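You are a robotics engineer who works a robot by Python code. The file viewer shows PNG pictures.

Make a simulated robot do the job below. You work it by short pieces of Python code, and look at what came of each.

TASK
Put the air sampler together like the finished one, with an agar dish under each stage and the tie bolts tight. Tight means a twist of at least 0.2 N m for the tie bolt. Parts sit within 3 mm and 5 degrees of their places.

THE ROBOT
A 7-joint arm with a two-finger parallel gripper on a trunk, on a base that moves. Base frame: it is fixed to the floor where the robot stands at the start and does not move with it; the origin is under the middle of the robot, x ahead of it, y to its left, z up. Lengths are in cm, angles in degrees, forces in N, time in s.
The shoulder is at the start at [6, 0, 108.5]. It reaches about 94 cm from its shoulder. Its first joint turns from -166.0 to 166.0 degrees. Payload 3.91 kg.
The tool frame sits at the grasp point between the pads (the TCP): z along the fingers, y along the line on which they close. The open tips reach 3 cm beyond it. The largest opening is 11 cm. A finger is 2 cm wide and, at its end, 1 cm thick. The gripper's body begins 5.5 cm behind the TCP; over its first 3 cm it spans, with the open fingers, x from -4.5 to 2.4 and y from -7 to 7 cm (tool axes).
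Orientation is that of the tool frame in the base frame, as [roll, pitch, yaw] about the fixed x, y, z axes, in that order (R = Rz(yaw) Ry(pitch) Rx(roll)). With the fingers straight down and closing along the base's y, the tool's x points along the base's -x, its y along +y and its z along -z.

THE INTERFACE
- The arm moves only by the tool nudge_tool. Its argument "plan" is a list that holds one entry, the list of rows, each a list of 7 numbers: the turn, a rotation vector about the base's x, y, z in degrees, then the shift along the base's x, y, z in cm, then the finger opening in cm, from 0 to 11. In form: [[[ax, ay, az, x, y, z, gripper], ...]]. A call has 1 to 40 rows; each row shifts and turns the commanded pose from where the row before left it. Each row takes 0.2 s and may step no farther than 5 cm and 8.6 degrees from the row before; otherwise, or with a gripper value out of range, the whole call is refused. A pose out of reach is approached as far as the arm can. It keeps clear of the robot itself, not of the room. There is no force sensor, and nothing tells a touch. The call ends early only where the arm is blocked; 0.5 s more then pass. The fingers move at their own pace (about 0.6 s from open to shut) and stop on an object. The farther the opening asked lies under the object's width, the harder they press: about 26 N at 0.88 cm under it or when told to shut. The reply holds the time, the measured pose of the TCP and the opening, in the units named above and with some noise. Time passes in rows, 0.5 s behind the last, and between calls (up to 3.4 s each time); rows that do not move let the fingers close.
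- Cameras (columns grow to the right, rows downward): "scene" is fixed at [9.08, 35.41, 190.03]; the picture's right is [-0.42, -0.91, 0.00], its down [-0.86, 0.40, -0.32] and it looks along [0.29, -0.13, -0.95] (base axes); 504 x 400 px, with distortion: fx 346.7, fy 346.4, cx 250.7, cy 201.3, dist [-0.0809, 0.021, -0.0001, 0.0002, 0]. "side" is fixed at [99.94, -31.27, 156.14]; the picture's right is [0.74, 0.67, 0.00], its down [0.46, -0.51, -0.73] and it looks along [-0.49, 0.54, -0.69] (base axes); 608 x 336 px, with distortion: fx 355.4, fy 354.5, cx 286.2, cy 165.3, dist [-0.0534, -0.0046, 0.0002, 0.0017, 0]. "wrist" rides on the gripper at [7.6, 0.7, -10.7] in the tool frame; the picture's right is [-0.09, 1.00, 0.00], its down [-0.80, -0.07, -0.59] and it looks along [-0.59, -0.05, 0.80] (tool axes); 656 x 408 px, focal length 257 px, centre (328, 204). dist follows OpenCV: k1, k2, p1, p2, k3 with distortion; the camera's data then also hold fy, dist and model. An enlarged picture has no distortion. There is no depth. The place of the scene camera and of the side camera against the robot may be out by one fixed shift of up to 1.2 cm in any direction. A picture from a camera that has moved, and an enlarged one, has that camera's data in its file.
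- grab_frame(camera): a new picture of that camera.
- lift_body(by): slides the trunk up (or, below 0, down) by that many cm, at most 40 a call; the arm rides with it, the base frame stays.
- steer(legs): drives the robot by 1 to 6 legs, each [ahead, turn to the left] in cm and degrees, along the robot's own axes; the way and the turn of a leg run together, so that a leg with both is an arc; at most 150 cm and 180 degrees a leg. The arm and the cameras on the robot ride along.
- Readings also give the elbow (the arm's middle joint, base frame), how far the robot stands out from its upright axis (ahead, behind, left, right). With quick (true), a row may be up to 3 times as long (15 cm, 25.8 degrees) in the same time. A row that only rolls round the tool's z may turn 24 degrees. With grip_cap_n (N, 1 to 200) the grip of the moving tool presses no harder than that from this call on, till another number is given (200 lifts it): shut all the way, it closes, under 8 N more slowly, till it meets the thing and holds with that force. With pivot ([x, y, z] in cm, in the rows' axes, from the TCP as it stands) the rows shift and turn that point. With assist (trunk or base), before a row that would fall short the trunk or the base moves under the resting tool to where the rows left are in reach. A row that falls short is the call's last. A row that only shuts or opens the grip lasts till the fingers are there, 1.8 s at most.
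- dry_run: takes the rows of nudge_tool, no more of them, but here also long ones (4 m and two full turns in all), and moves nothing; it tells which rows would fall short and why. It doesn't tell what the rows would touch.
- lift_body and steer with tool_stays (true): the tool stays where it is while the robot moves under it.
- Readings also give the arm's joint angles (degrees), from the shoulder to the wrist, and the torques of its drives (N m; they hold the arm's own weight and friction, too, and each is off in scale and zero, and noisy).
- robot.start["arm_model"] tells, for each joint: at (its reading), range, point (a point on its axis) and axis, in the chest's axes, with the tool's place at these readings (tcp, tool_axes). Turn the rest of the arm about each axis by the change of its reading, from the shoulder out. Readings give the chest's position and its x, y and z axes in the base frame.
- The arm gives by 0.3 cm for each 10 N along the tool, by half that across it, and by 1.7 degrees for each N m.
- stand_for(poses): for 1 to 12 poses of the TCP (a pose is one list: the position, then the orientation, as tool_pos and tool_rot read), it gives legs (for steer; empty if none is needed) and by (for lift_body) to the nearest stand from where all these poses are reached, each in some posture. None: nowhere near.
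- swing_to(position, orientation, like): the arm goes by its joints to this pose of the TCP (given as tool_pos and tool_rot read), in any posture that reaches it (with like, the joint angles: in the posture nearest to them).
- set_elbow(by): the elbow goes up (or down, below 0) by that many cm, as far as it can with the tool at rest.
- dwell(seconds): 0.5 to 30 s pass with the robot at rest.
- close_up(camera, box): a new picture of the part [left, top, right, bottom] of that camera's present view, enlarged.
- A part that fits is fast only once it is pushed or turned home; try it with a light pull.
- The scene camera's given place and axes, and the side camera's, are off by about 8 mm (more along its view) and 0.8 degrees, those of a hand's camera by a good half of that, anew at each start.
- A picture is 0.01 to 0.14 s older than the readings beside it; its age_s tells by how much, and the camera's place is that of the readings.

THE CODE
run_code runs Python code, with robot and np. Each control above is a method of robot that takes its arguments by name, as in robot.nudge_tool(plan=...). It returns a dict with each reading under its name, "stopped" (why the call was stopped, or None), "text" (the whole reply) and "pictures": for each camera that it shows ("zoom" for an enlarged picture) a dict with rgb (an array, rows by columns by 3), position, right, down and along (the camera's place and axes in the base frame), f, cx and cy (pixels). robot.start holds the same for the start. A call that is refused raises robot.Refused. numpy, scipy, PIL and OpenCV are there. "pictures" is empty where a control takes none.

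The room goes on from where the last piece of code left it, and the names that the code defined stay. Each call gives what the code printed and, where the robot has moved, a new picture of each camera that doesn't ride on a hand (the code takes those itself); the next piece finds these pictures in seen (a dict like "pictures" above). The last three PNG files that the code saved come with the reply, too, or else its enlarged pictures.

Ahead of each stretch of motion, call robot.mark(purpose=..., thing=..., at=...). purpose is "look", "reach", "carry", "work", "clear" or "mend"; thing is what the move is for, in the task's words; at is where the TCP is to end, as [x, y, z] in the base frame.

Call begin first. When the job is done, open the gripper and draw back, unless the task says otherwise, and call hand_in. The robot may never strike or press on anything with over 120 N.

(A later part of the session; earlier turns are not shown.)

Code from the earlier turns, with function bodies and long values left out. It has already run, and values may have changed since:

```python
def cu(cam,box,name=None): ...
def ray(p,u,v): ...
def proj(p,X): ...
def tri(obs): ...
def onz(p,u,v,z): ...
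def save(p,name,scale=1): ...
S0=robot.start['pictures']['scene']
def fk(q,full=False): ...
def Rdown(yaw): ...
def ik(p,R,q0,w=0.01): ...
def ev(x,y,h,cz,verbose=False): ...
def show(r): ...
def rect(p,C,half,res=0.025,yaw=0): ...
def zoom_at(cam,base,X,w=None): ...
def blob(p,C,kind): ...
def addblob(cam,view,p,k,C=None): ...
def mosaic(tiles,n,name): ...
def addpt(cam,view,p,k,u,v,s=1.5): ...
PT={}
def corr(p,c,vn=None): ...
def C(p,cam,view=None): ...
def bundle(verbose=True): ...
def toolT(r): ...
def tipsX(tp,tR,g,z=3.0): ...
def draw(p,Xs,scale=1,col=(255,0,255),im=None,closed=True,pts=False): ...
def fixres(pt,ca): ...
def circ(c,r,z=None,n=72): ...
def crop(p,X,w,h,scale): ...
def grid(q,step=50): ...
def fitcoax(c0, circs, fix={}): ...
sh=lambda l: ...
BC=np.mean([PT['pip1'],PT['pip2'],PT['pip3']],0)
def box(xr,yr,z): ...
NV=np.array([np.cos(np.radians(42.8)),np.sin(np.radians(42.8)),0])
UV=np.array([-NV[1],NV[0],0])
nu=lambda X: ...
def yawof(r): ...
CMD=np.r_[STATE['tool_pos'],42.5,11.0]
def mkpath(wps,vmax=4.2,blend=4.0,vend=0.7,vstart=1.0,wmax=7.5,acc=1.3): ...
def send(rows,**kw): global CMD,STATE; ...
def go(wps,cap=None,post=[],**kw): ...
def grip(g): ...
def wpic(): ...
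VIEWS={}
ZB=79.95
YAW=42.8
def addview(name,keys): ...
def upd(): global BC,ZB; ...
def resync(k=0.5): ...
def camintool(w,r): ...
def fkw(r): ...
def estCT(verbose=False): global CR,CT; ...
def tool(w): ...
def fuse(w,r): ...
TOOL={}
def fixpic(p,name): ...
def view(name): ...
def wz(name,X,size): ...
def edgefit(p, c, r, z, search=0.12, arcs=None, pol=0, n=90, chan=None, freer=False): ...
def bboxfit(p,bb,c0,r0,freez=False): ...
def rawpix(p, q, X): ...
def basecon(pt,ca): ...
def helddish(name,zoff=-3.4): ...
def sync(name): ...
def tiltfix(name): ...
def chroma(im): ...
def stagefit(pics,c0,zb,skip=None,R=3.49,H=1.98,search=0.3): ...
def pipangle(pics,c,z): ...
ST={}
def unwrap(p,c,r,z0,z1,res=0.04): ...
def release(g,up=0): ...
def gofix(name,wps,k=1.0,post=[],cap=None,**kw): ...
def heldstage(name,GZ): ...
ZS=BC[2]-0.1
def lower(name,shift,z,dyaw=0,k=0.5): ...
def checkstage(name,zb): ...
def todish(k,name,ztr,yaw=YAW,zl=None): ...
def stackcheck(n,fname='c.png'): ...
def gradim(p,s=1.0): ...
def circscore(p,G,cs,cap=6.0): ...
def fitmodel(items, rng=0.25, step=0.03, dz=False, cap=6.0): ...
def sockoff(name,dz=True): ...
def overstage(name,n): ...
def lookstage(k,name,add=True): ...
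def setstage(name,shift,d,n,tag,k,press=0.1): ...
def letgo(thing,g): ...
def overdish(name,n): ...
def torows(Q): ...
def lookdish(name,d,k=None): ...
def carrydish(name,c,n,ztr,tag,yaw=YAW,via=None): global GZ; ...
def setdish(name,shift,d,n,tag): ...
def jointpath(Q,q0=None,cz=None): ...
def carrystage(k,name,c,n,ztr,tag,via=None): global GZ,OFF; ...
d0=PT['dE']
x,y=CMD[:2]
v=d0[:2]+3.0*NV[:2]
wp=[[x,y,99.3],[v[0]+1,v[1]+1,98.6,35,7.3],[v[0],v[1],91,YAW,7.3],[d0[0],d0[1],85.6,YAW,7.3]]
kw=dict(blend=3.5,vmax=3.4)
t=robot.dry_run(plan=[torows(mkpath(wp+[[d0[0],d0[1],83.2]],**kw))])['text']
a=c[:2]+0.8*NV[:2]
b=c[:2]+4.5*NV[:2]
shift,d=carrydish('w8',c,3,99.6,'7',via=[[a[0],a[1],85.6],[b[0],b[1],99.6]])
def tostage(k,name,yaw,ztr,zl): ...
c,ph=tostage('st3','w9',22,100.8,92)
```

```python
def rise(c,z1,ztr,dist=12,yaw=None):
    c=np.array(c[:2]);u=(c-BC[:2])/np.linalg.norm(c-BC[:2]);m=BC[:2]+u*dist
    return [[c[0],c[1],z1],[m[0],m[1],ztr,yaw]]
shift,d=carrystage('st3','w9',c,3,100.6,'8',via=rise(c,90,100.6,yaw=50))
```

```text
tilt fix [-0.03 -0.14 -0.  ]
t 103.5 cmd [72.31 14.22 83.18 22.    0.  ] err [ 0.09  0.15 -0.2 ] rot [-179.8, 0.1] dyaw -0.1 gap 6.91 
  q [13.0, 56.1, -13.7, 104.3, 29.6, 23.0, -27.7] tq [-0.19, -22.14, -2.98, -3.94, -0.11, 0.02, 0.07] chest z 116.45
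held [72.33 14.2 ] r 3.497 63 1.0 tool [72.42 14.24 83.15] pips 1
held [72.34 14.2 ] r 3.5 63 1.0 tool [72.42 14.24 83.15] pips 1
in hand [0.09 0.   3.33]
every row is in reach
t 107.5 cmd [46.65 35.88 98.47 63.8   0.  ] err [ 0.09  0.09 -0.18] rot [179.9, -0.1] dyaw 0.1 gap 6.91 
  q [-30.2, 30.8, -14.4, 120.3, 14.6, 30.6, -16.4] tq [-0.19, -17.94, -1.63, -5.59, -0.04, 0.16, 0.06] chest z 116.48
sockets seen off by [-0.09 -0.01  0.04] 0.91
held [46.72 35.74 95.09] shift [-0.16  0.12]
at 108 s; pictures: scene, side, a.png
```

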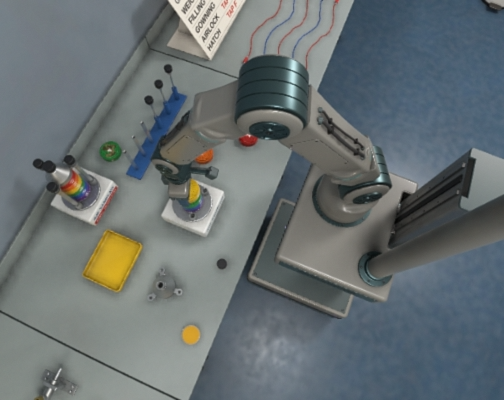

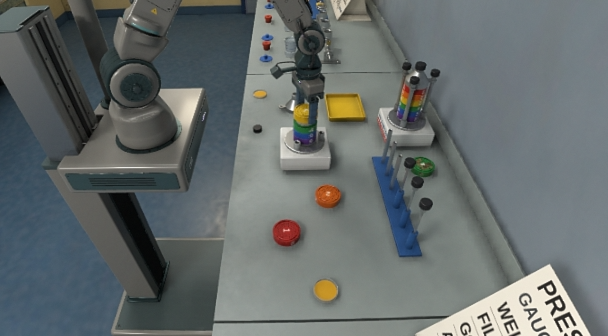

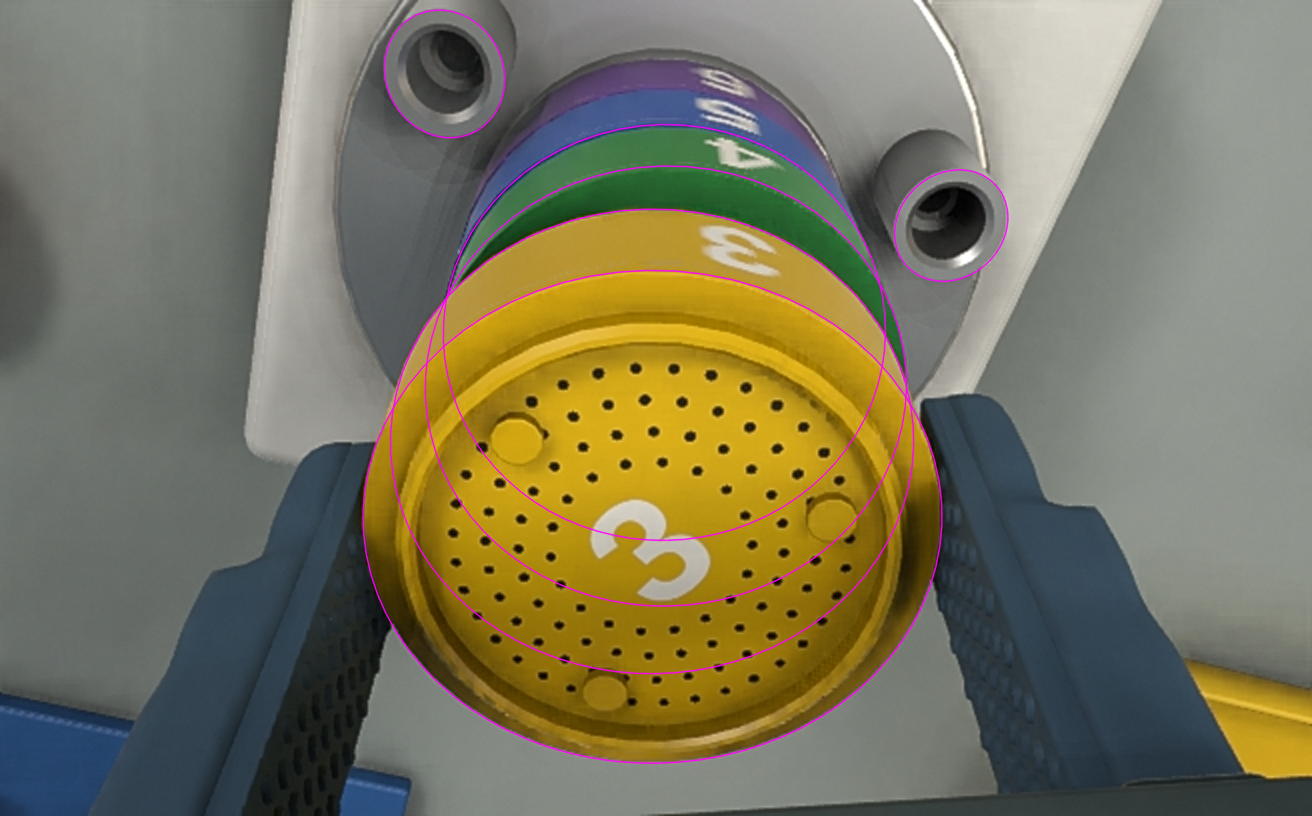

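```python
c=setstage('h8',shift,d,3,'8','st3',0.1)
assert abs(c[2]-ZS-6)<0.15 and np.linalg.norm(c[:2]-BC[:2])<0.2
letgo('stage 3',7.9)
def todish(k,name,ztr,zl,yaw=YAW):
    d0=PT[k];robot.mark(purpose='reach',thing='agar dish',at=[d0[0],d0[1],ZB+3.4])
    x,y=CMD[:2];m=np.array([x,y])+(d0[:2]-[x,y])/np.linalg.norm(d0[:2]-[x,y])*11
    go([[x,y,ztr],[m[0],m[1],ztr,CMD[3]+(yaw-CMD[3])*0.3,7.6],[d0[0],d0[1],zl,yaw,7.3],[d0[0],d0[1],ZB+3.4+2.5,yaw,7.3]],blend=4)
    return lookdish(name,d0,k)
c=todish('dF','w10',101.5,93,yaw=63.8)
save(VIEWS['w10'][0],'w.png',2)
```

```text
tilt fix [ 0.03 -0.06  0.  ]
t 108.6 cmd [46.61 35.95 96.51 63.8   0.  ] err [-0.02  0.22 -0.05] rot [179.9, -0.2] dyaw 0.2 gap 6.91 
  q [-29.6, 33.2, -13.2, 120.1, 15.4, 28.3, -16.7] tq [-0.14, -18.42, -2.04, -4.98, -0.12, 0.03, 0.06] chest z 116.48
stage bottom 93.22586026563982 seat 93.2447324170245 off [-0.04  0.13] sock [-0.05  0.06  0.06] 0.91
t 109.2 cmd [46.61 35.95 96.51 63.8   7.9 ] err [-0.03  0.25 -0.08] rot [179.9, 0.2] dyaw 0.2 gap 7.91 
  q [-29.5, 33.2, -13.1, 120.3, 15.5, 27.9, -16.8] tq [0.47, -18.01, -1.73, -4.61, -0.01, 0.02, -0.01] chest z 116.48
t 113.1 cmd [11.11 51.67 85.73 63.8   7.3 ] err [-0.17  0.26 -0.09] rot [-179.8, 0.3] dyaw -0.1 gap 7.36 
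  q [-70.6, 57.3, -10.8, 92.0, 16.6, 32.0, 29.3] tq [0.62, -23.93, -2.04, -4.91, -0.06, -0.05, -0.03] chest z 116.5
dF [11.04 51.59 80.67] tool [11.09 51.83 85.69] area 19.0
at 113 s; pictures: scene, side, a.png, b.png, w.png
```

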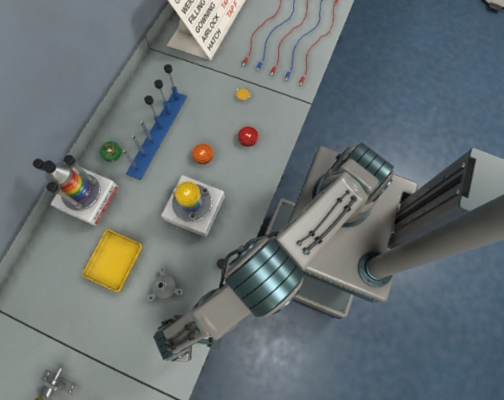

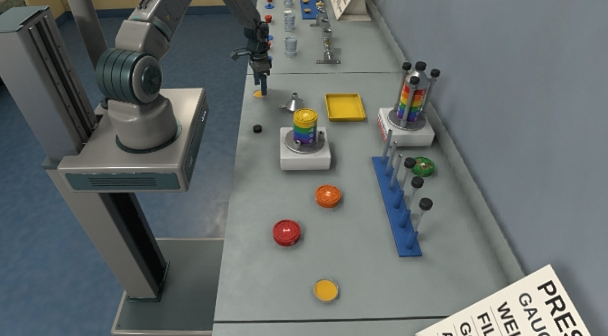

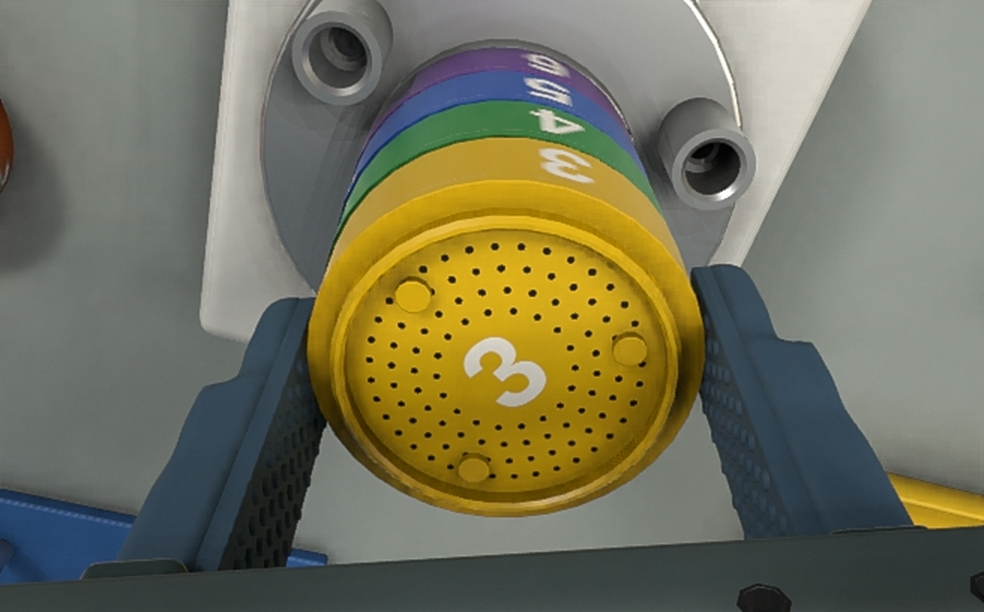

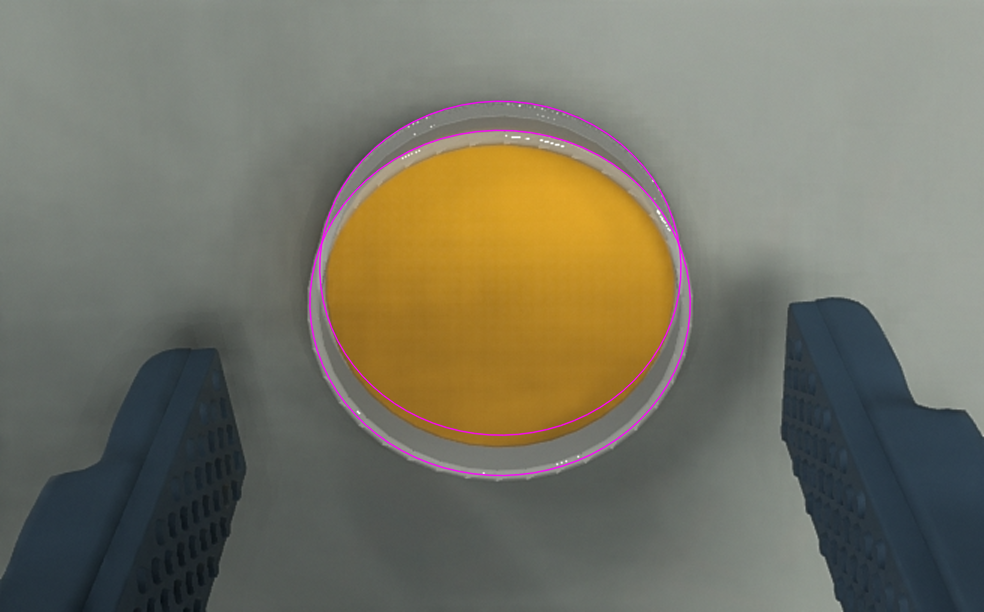

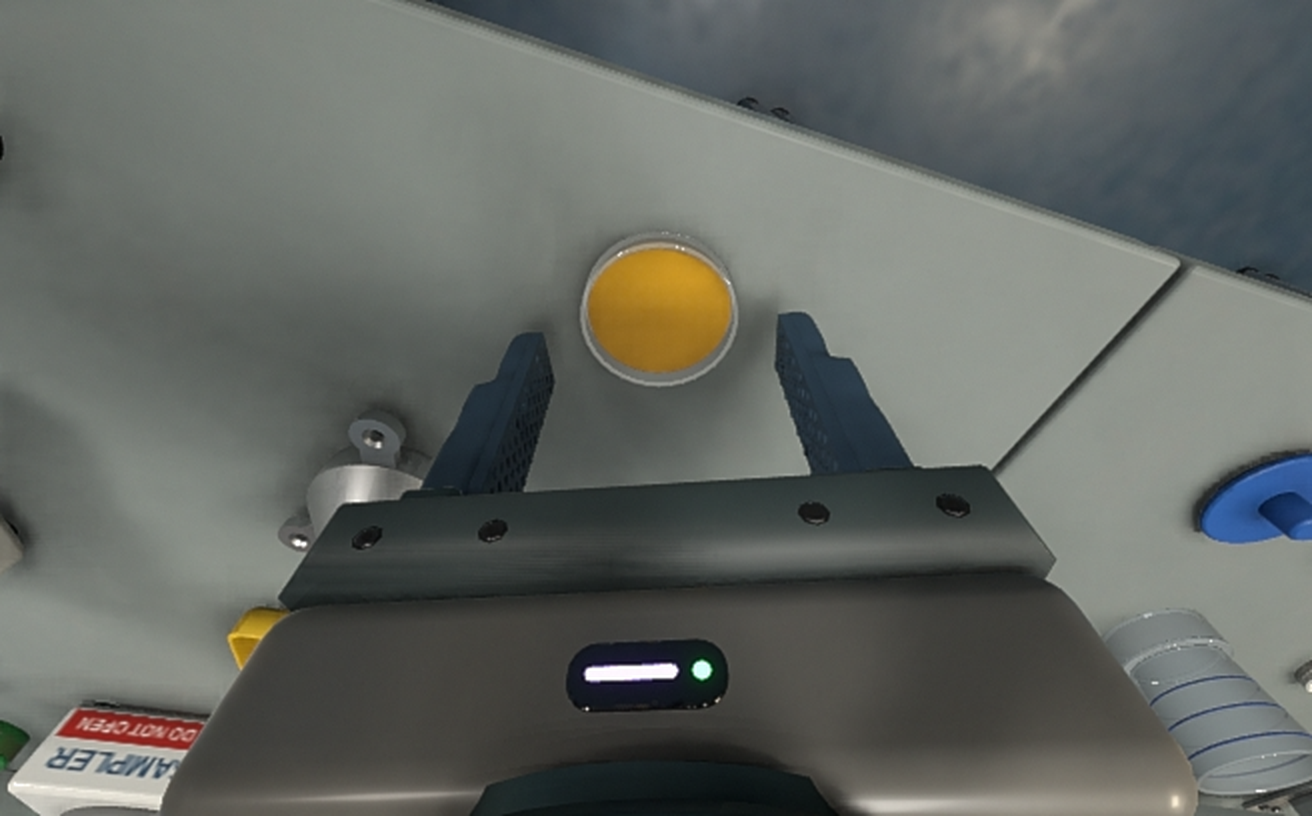

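```python
shift,d=carrydish('w10',c,4,101.8,'9',yaw=50,via=rise(c,90,101.8,yaw=54))
```

```text
tilt fix [-0.13  0.14  0.  ]
t 114.6 cmd [11.04 51.59 83.21 63.8   4.7 ] err [-0.09 -0.01  0.01] rot [-179.9, -0.1] dyaw -0.2 gap 5.37 
  q [-69.9, 60.2, -9.9, 90.9, 17.0, 30.6, 29.0] tq [0.5, -24.2, -2.23, -5.12, -0.07, 0.13, 0.01] chest z 116.5
grip height 3.428532903539505
t 118.8 cmd [ 46.65  35.88 100.05  50.     4.7 ] err [ 0.   -0.1  -0.14] rot [-180.0, -0.1] dyaw 0.1 gap 5.37 
  q [-32.6, 28.7, -17.0, 120.3, 14.9, 33.0, -2.8] tq [0.36, -16.43, -1.77, -5.38, -0.09, 0.01, 0.0] chest z 116.43
dish [46.59 35.74 97.51] tool [ 46.62  35.77 100.07] sock [-0.08 -0.03  0.03] 0.89 stage vs base [-0.05  0.09] 1.08 shift [-0.08  0.2 ]
at 119 s; pictures: scene, side, a.png
```

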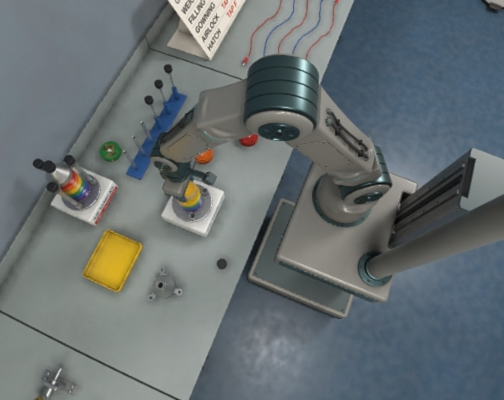

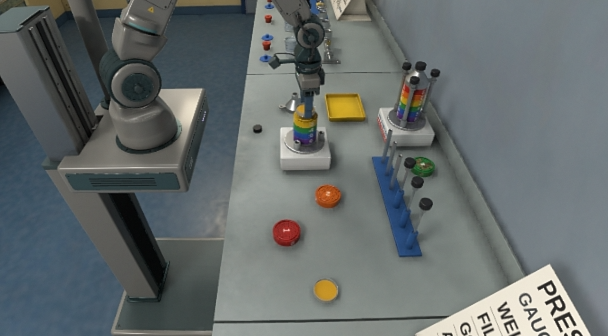

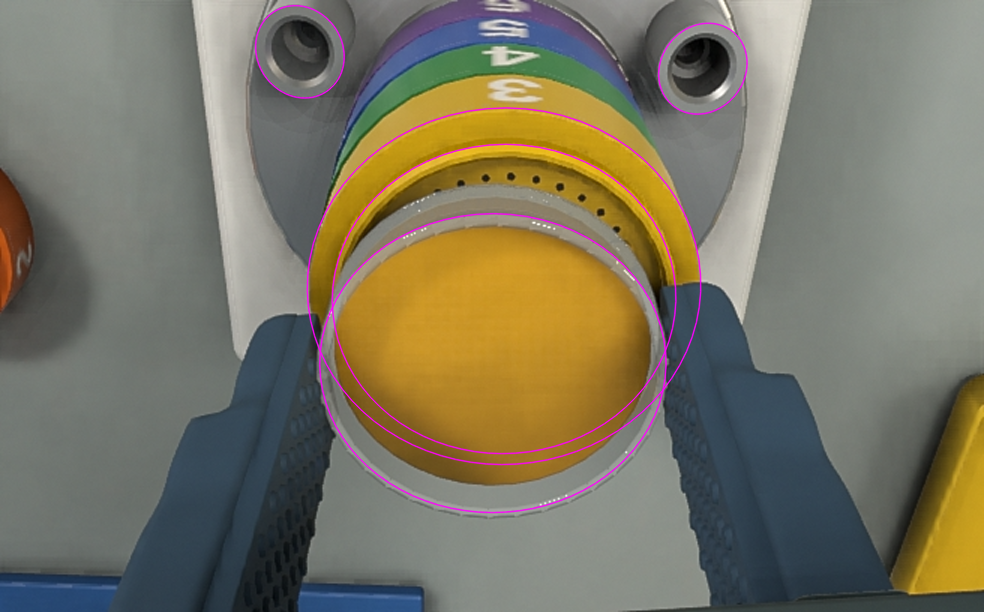

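```python
setdish('h9',shift*0.75,d,4,'9')
c,ph=tostage('st2','w11',55,102.8,97)
stackcheck(4);
```

```text
tilt fix [ 0.03 -0.02  0.  ]
t 119.6 cmd [46.57 35.93 98.78 50.    4.7 ] err [0.01 0.09 0.06] rot [-179.9, -0.1] dyaw 0.1 gap 5.37 
  q [-32.0, 30.4, -16.2, 120.2, 15.6, 31.4, -3.2] tq [0.5, -15.99, -1.46, -4.6, 0.07, 0.15, -0.07] chest z 116.44
dish bottom 95.40924384723753 seat 95.34473241702449 [-0.08 -0.    0.06] 0.89
dish off [0.01 0.07]
t 120.1 cmd [46.57 35.93 98.78 50.    6.6 ] err [ 0.01 -0.03 -0.08] rot [-180.0, -0.1] dyaw 0.1 gap 6.56 
  q [-31.9, 30.5, -16.1, 120.2, 15.8, 31.2, -3.3] tq [0.15, -16.84, -2.16, -5.27, -0.09, 0.01, 0.05] chest z 116.42
released, dish off [-0.11  0.12]
t 123.2 cmd [63.43 26.13 85.98 55.    8.8 ] err [-0.01  0.01 -0.08] rot [179.8, 0.3] dyaw 0.0 gap 8.77 
  q [-0.8, 50.0, -8.7, 110.7, 20.1, 20.7, -36.4] tq [0.62, -20.26, -1.46, -3.79, -0.01, -0.01, -0.01] chest z 116.46
st2 centre [63.31 26.07] r 3.498 63 0.97 pips 60 tool [63.48 26.13 85.98]
at 123 s; pictures: scene, side, a.png, b.png, c.png
```

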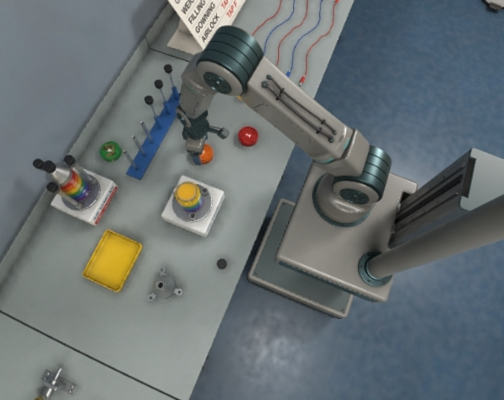

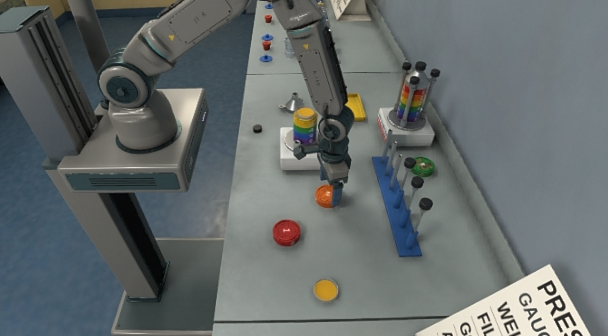

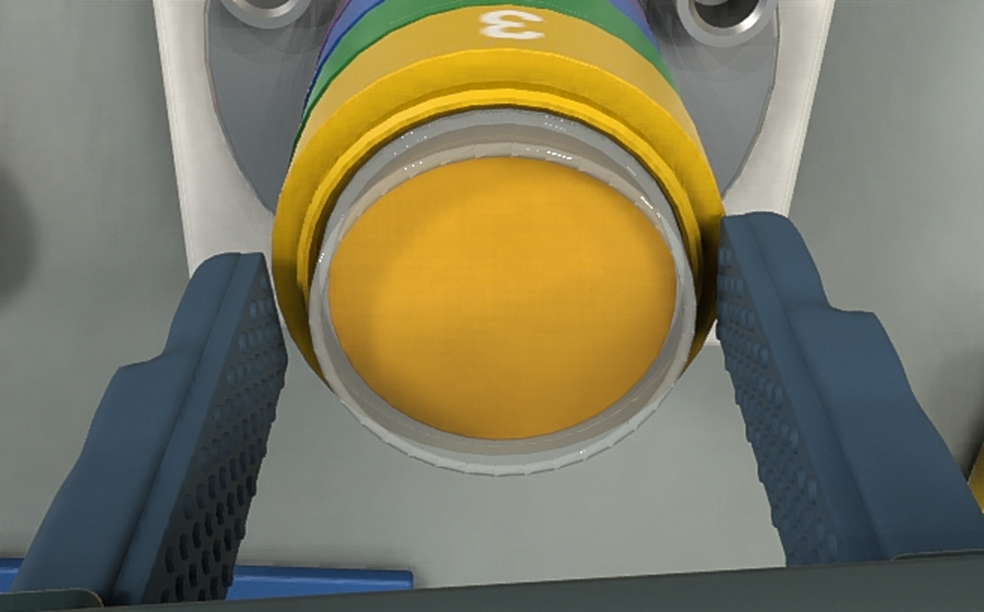

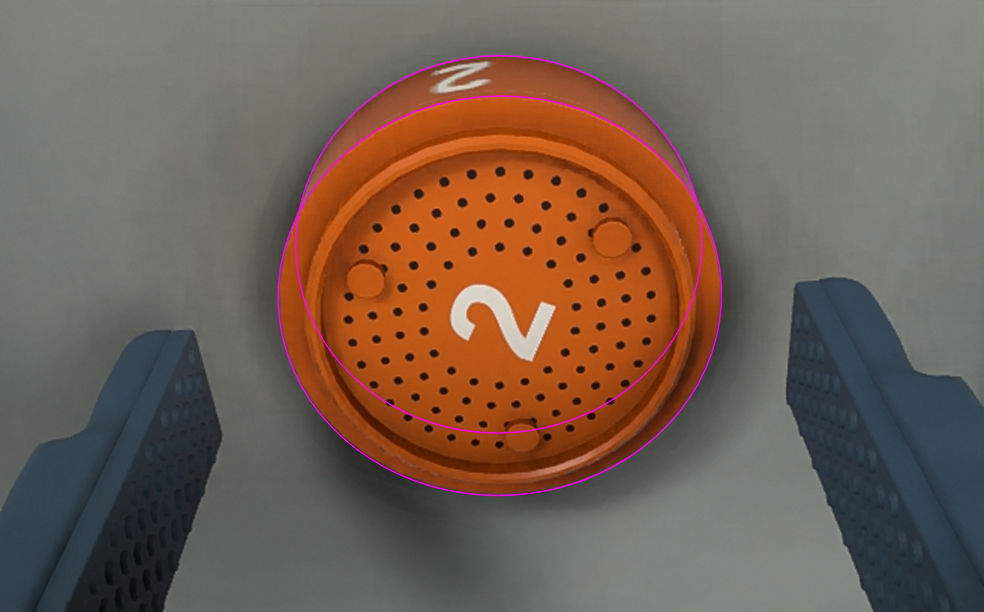

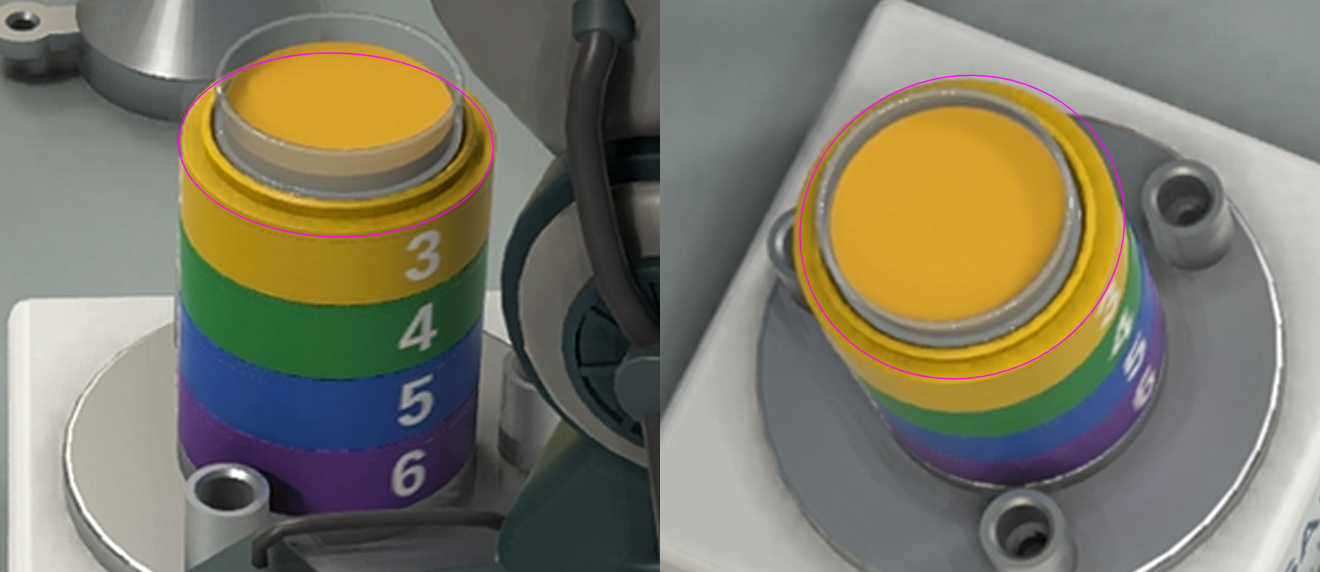

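```python
shift,d=carrystage('st2','w11',c,4,102.6,'10',via=rise(c,97,102.6,dist=11,yaw=48))
```

```text
tilt fix [-0.17 -0.02 -0.  ]
t 125.3 cmd [63.31 26.07 83.18 55.    0.  ] err [ 0.06  0.06 -0.07] rot [-179.7, -0.3] dyaw 0.1 gap 6.9 
  q [-0.5, 53.9, -8.0, 109.4, 20.2, 18.4, -36.1] tq [0.0, -20.69, -2.1, -3.7, -0.1, 0.06, 0.04] chest z 116.46
held [63.3  26.04] r 3.496 65 0.97 tool [63.28 26.01 83.12] pips 60
held [63.31 26.04] r 3.499 65 0.97 tool [63.28 26.01 83.12] pips 60
in hand [-0.06  0.    3.3 ]
every row is in reach
t 128.7 cmd [ 46.65  35.88 100.45  37.8    0.  ] err [ 0.    0.03 -0.16] rot [-179.8, -0.2] dyaw 0.1 gap 6.9 
  q [-35.8, 28.9, -20.8, 120.0, 17.7, 34.2, 7.1] tq [0.55, -17.28, -2.27, -5.34, -0.02, 0.01, -0.04] chest z 116.43
sockets seen off by [-0.09 -0.01 -0.  ] 0.91
held [46.68 35.9  97.11] shift [-0.13 -0.04]
at 129 s; pictures: scene, side, a.png
```

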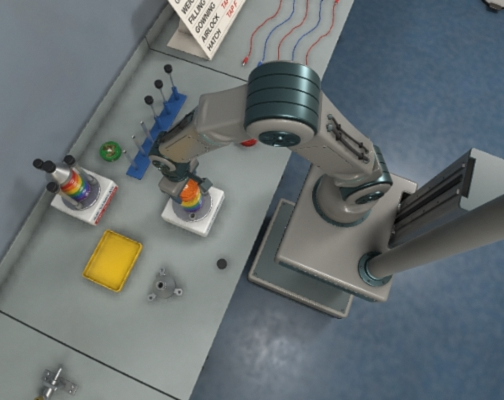

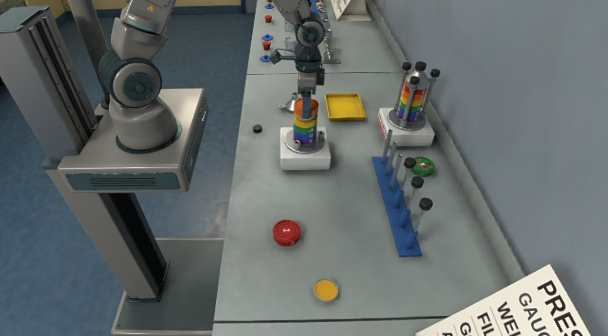

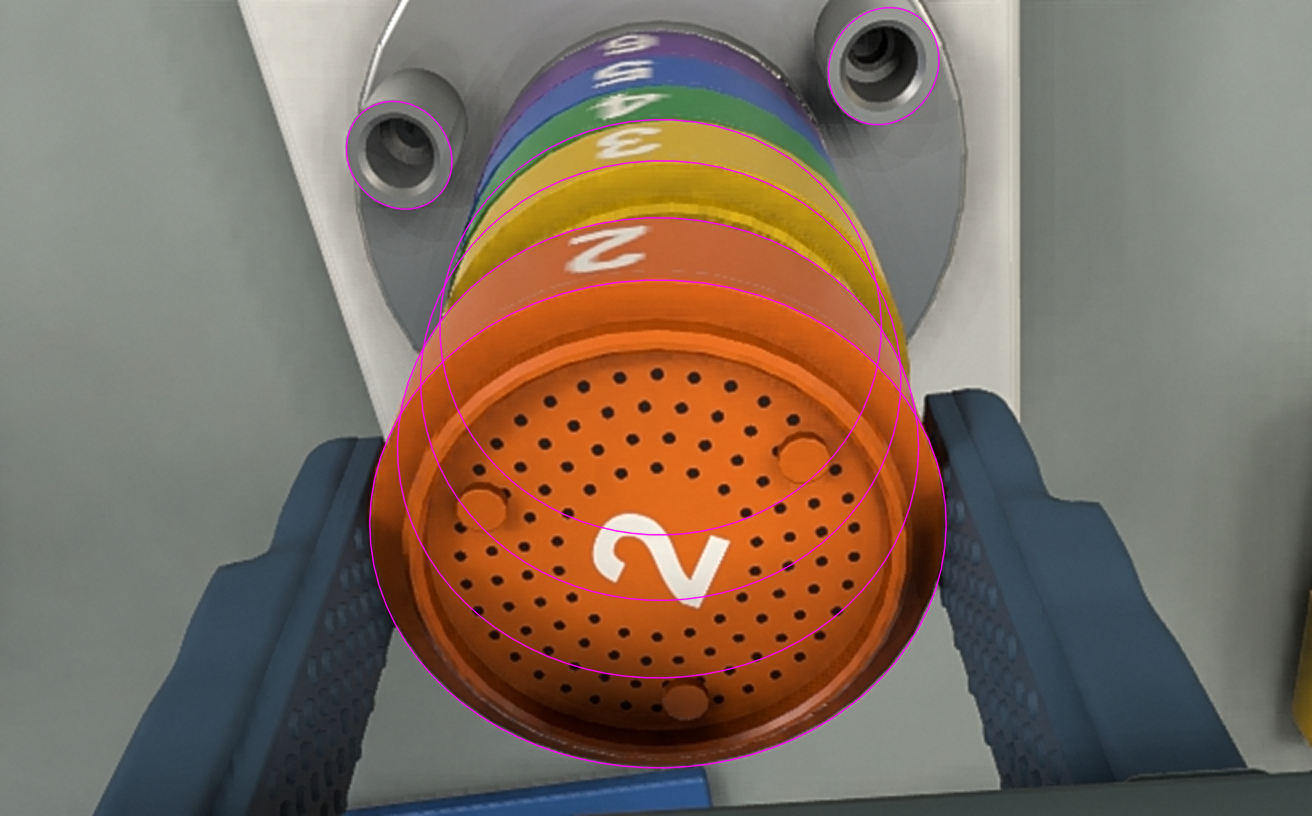

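```python
c=setstage('h10',shift+0.02*UV[:2],d,4,'10','st2',0.1)
assert abs(c[2]-ZS-8)<0.15 and np.linalg.norm(c[:2]-BC[:2])<0.22
letgo('stage 2',7.9)
c=todish('dA','w12',103.5,93,yaw=37.8)
```

```text
tilt fix [ 0.12 -0.03  0.  ]
t 129.6 cmd [46.5  35.85 98.44 37.8   0.  ] err [0.   0.08 0.03] rot [-179.8, -0.3] dyaw 0.1 gap 6.9 
  q [-34.7, 31.2, -19.4, 120.3, 19.0, 31.6, 6.2] tq [0.95, -15.83, -2.66, -5.09, -0.19, 0.08, 0.0] chest z 116.44
stage bottom 95.21856627284602 seat 95.2447324170245 off [-0.04  0.07] sock [-0.08 -0.03  0.03] 0.89
t 130.3 cmd [46.5  35.85 98.44 37.8   7.9 ] err [-0.05  0.08 -0.04] rot [-179.9, -0.1] dyaw 0.1 gap 7.88 
  q [-34.7, 31.2, -19.3, 120.6, 19.1, 31.1, 6.1] tq [0.06, -16.56, -2.49, -5.35, -0.15, 0.16, 0.01] chest z 116.43
t 134.6 cmd [80.04  3.45 85.73 37.8   7.3 ] err [-0.13  0.    0.09] rot [-179.9, -0.1] dyaw 0.1 gap 7.26 
  q [25.9, 57.1, -15.8, 93.8, 25.0, 32.7, -51.6] tq [0.59, -22.35, -2.94, -5.38, -0.06, 0.1, 0.02] chest z 116.41
dA [79.95  3.47 80.67] tool [80.01  3.45 85.86] area 19.0
at 135 s; pictures: scene, side, a.png, b.png
```

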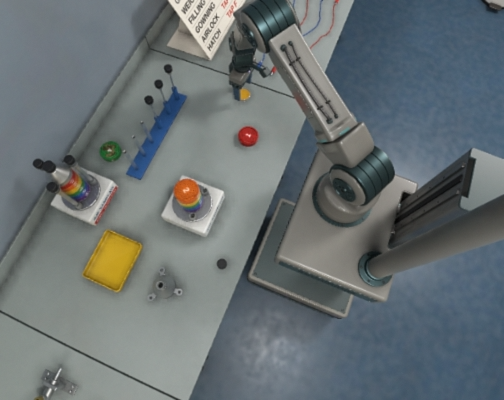

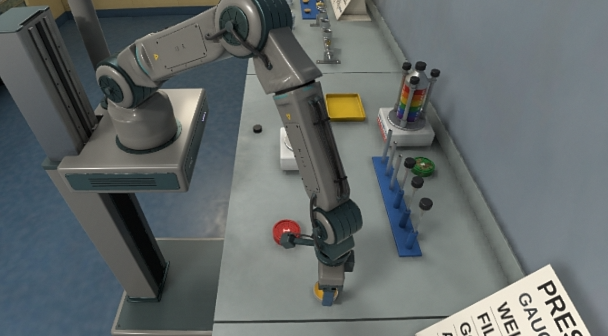

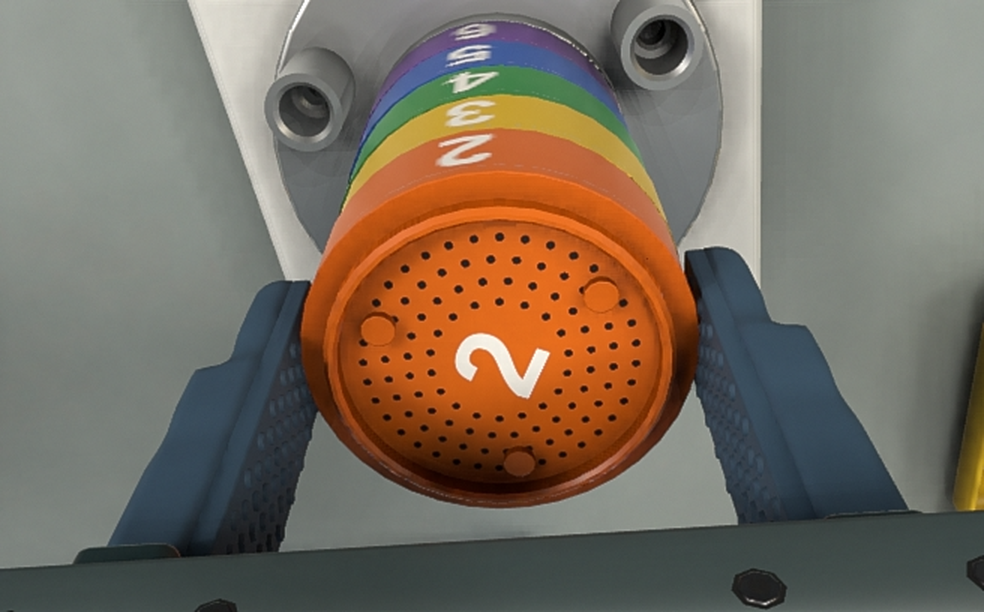

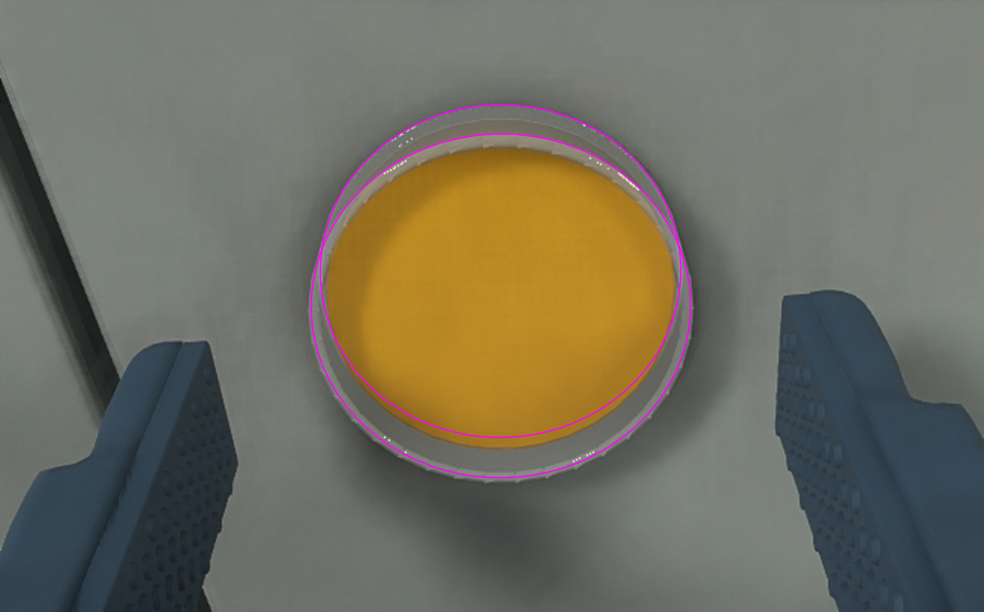

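```python
shift,d=carrydish('w12',c,5,103.8,'11',yaw=YAW,via=rise(c,89,103.8,yaw=41))
```

```text
tilt fix [ 0.01 -0.03  0.  ]
t 136.2 cmd [79.95  3.47 83.21 37.8   4.7 ] err [ 0.08  0.07 -0.04] rot [-179.9, -0.1] dyaw 0.1 gap 5.35 
  q [26.7, 60.3, -14.7, 92.4, 25.5, 30.8, -51.8] tq [0.42, -23.0, -2.51, -5.33, -0.05, 0.12, 0.0] chest z 116.41
grip height 3.3419514062182145
t 141.0 cmd [ 46.65  35.88 102.01  42.8    4.7 ] err [ 0.13 -0.13 -0.08] rot [-179.9, 0.1] dyaw -0.3 gap 5.35 
  q [-36.4, 27.0, -21.7, 119.9, 16.6, 35.8, 3.2] tq [0.34, -16.68, -2.01, -5.59, -0.02, 0.06, 0.01] chest z 116.44
dish [46.68 35.72 99.45] tool [ 46.74  35.77 101.97] sock [-0.01 -0.03  0.07] 0.89 stage vs base [-0.05  0.04] 0.99 shift [-0.1   0.16]
at 141 s; pictures: scene, side, a.png
```

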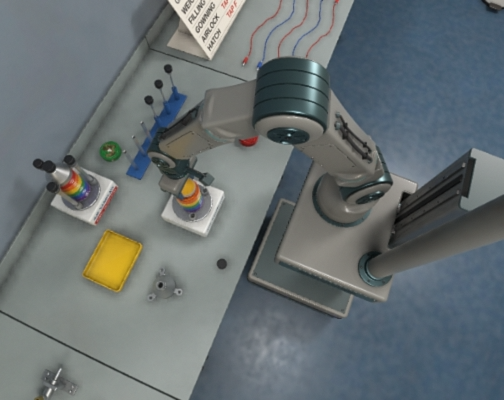

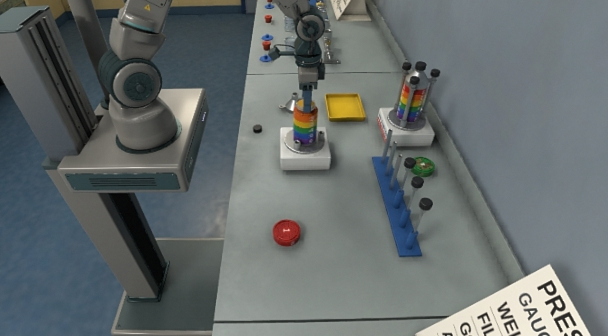

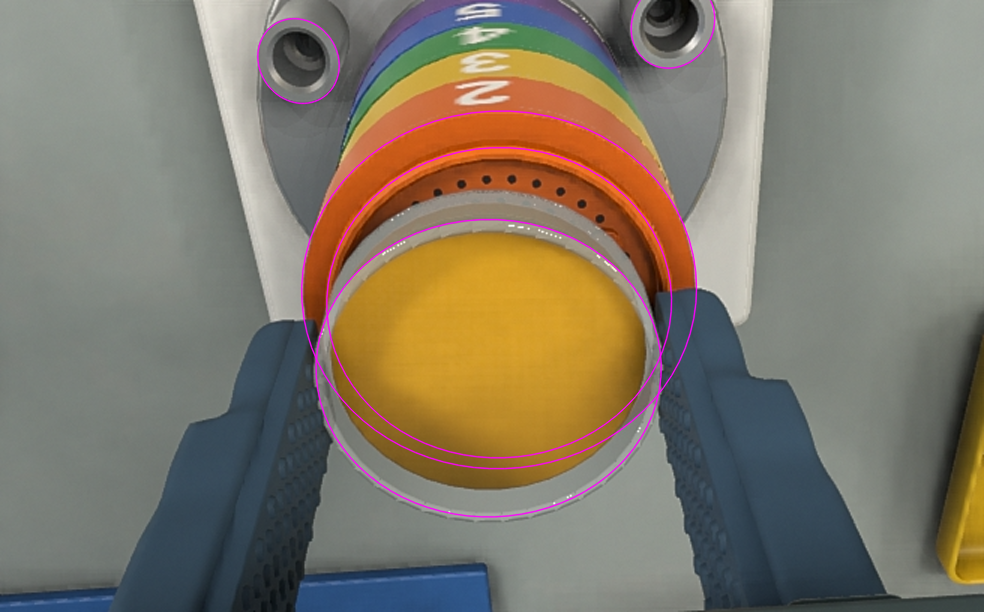

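```python
setdish('h11',shift*0.75,d,5,'11')
c,ph=tostage('st1','w13',40,104.8,95)
stackcheck(5);
```

```text
tilt fix [-0.04  0.04  0.  ]
t 141.9 cmd [ 46.66  35.89 100.77  42.8    4.7 ] err [-0.17  0.17 -0.  ] rot [-179.9, 0.1] dyaw -0.3 gap 5.35 
  q [-35.9, 28.5, -20.8, 119.7, 17.5, 34.5, 2.8] tq [0.05, -14.12, -1.96, -4.47, -0.11, 0.0, 0.04] chest z 116.45
dish bottom 97.46117155308414 seat 97.34473241702449 [-0.07  0.01  0.02] 0.9
dish off [-0.05  0.11]
t 142.5 cmd [ 46.66  35.89 100.77  42.8    6.6 ] err [-0.    0.22 -0.07] rot [-179.9, 0.1] dyaw -0.3 gap 6.56 
  q [-35.9, 28.7, -20.8, 119.8, 17.5, 34.3, 2.8] tq [0.19, -17.07, -2.33, -5.17, -0.11, 0.04, -0.02] chest z 116.43
released, dish off [-0.06  0.13]
t 145.8 cmd [63.09  9.24 85.98 40.    8.8 ] err [-0.07  0.06 -0.07] rot [179.9, -0.1] dyaw 0.0 gap 8.77 
  q [20.3, 45.5, -6.7, 125.8, 28.6, 10.3, -50.9] tq [0.67, -18.22, -1.24, -3.09, -0.08, 0.0, -0.02] chest z 116.4
st1 centre [63.05  9.2 ] r 3.496 65 0.98 pips 40 tool [63.    9.27 85.95]
at 146 s; pictures: scene, side, a.png, b.png, c.png
```

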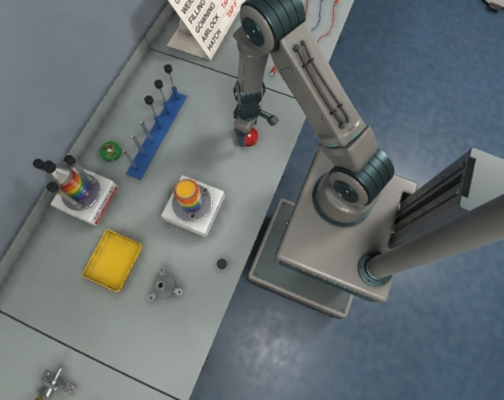

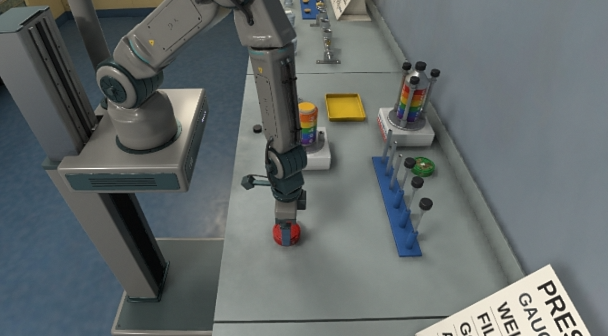

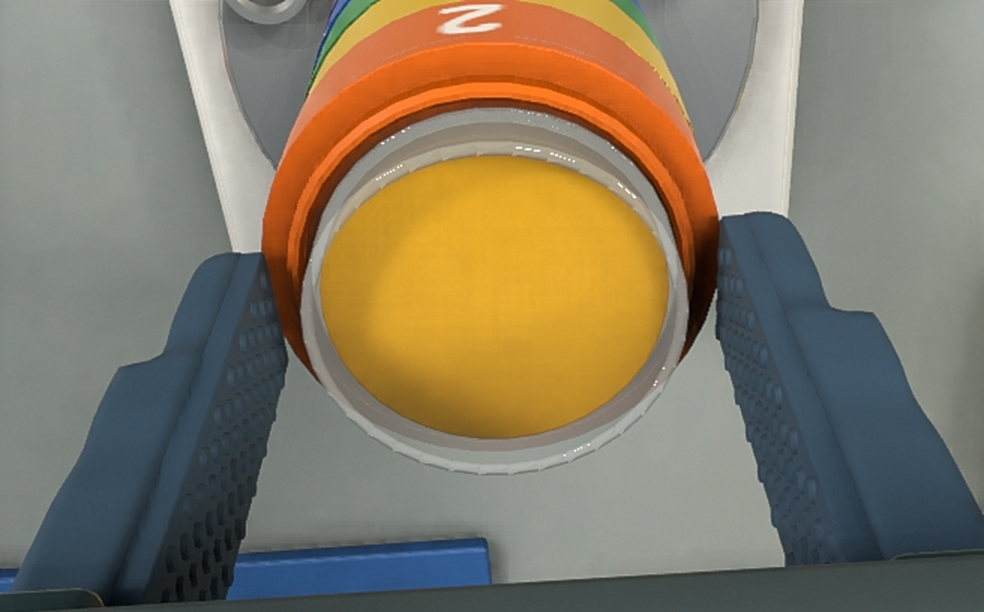

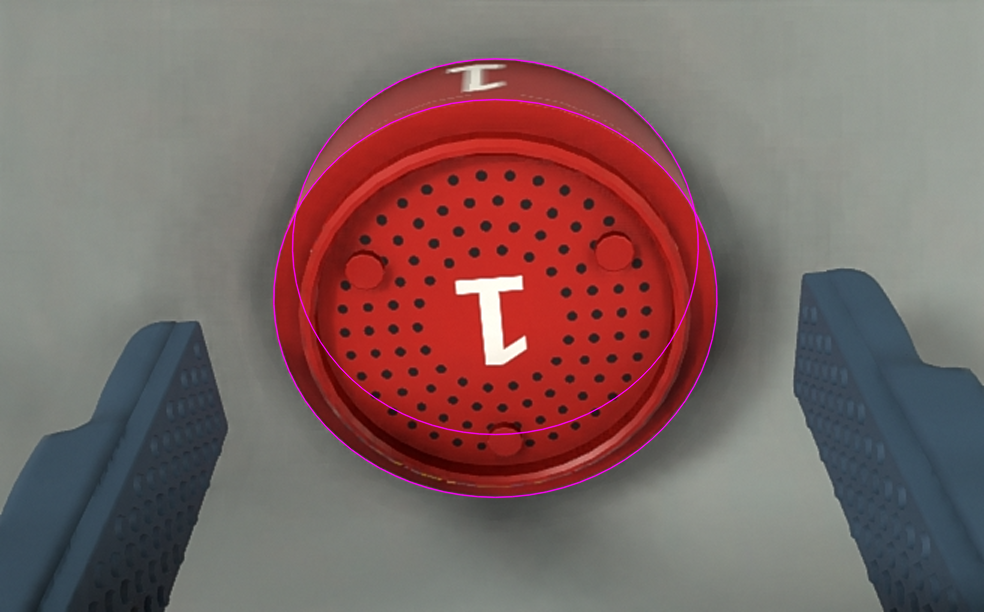

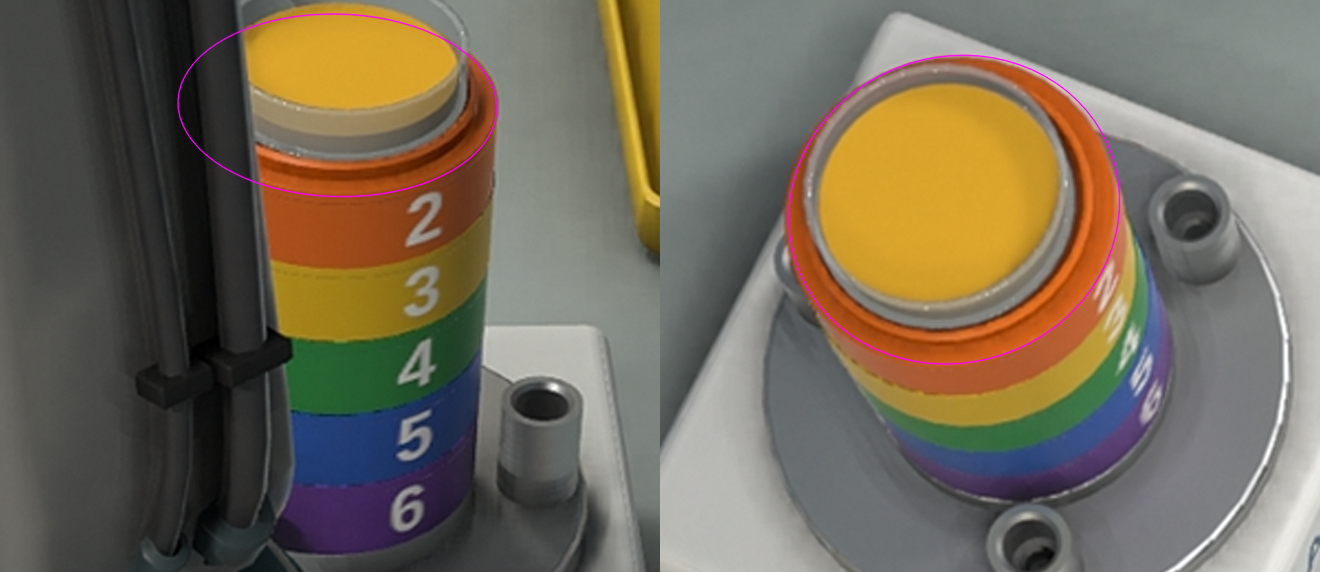

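```python
ps=C(cu('side',[257,85,358,141]),'side');pc=C(zoom_at('scene',S0,np.r_[BC[:2],98]),'scene')
cc=np.r_[BC[:2],BC[2]+10+0.84]
rs=blob(pc,cc,'agar');cd=onz(pc,*rs[0],cc[2]);print(cd[:2]-BC[:2])
a=crop(ps,cc,200,160,3.3);b=crop(pc,cc,200,160,3.3)
cs=[circ(cd,2.72,BC[2]+10+1.22)]
save(np.hstack([draw(a,cs),draw(b,cs)]),'a.png')
# compare apparent size of the released dishes in the hand camera
for t,n in(('r5',2),('r7',3),('r9',4),('r11',5)):
    w=VIEWS[t][0];tp=TOOL[t][0];q=C(w,'wrist');c0=np.r_[BC[:2],BC[2]+2*n+0.84];res=blob(q,c0,'agar');print(t,tp[2]-BC[2]-2*n,res[1])
```

```text
[0.08 0.17]
r5 3.4196986577417334 18.082500000000003
r7 3.352357408591061 18.016250000000003
r9 3.3828721610458388 18.226875000000003
r11 3.360765009782398 18.166875000000005
at 146 s; pictures: a.png
```

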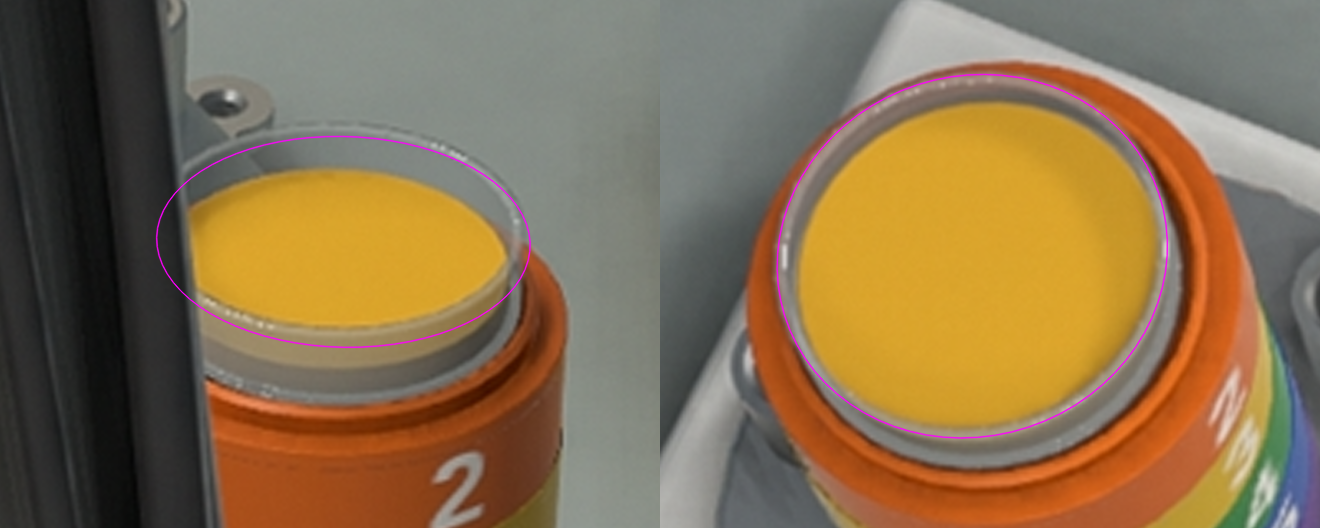

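```python
shift,d=carrystage('st1','w13',c,5,104.6,'12',via=rise(c,91,104.6,dist=12,yaw=42))
```

```text
tilt fix [-0.03 -0.08 -0.  ]
t 147.8 cmd [63.05  9.2  83.18 40.    0.  ] err [0.03 0.11 0.03] rot [-180.0, -0.1] dyaw 0.2 gap 6.94 
  q [22.5, 49.9, -4.2, 124.3, 28.7, 6.7, -51.4] tq [-0.28, -19.27, -1.54, -2.31, -0.08, 0.01, 0.05] chest z 116.4
held [63.03  9.22] r 3.5 64 1.0 tool [63.04  9.24 83.11] pips 40
held [63.03  9.22] r 3.5 64 0.98 tool [63.04  9.24 83.11] pips 40
in hand [ 0.01 -0.01  3.29]
every row is in reach
t 151.6 cmd [ 46.65  35.88 102.43  42.8    0.  ] err [ 0.11  0.23 -0.12] rot [-179.9, -0.1] dyaw 0.2 gap 6.94 
  q [-38.5, 27.1, -24.1, 119.3, 17.7, 37.1, 1.9] tq [0.43, -16.92, -2.41, -5.58, -0.04, 0.04, -0.03] chest z 116.45
sockets seen off by [ 0.01  0.   -0.  ] 0.91
held [46.76 35.97 99.08] shift [-0.1 -0.1]
at 152 s; pictures: scene, side, a.png
```

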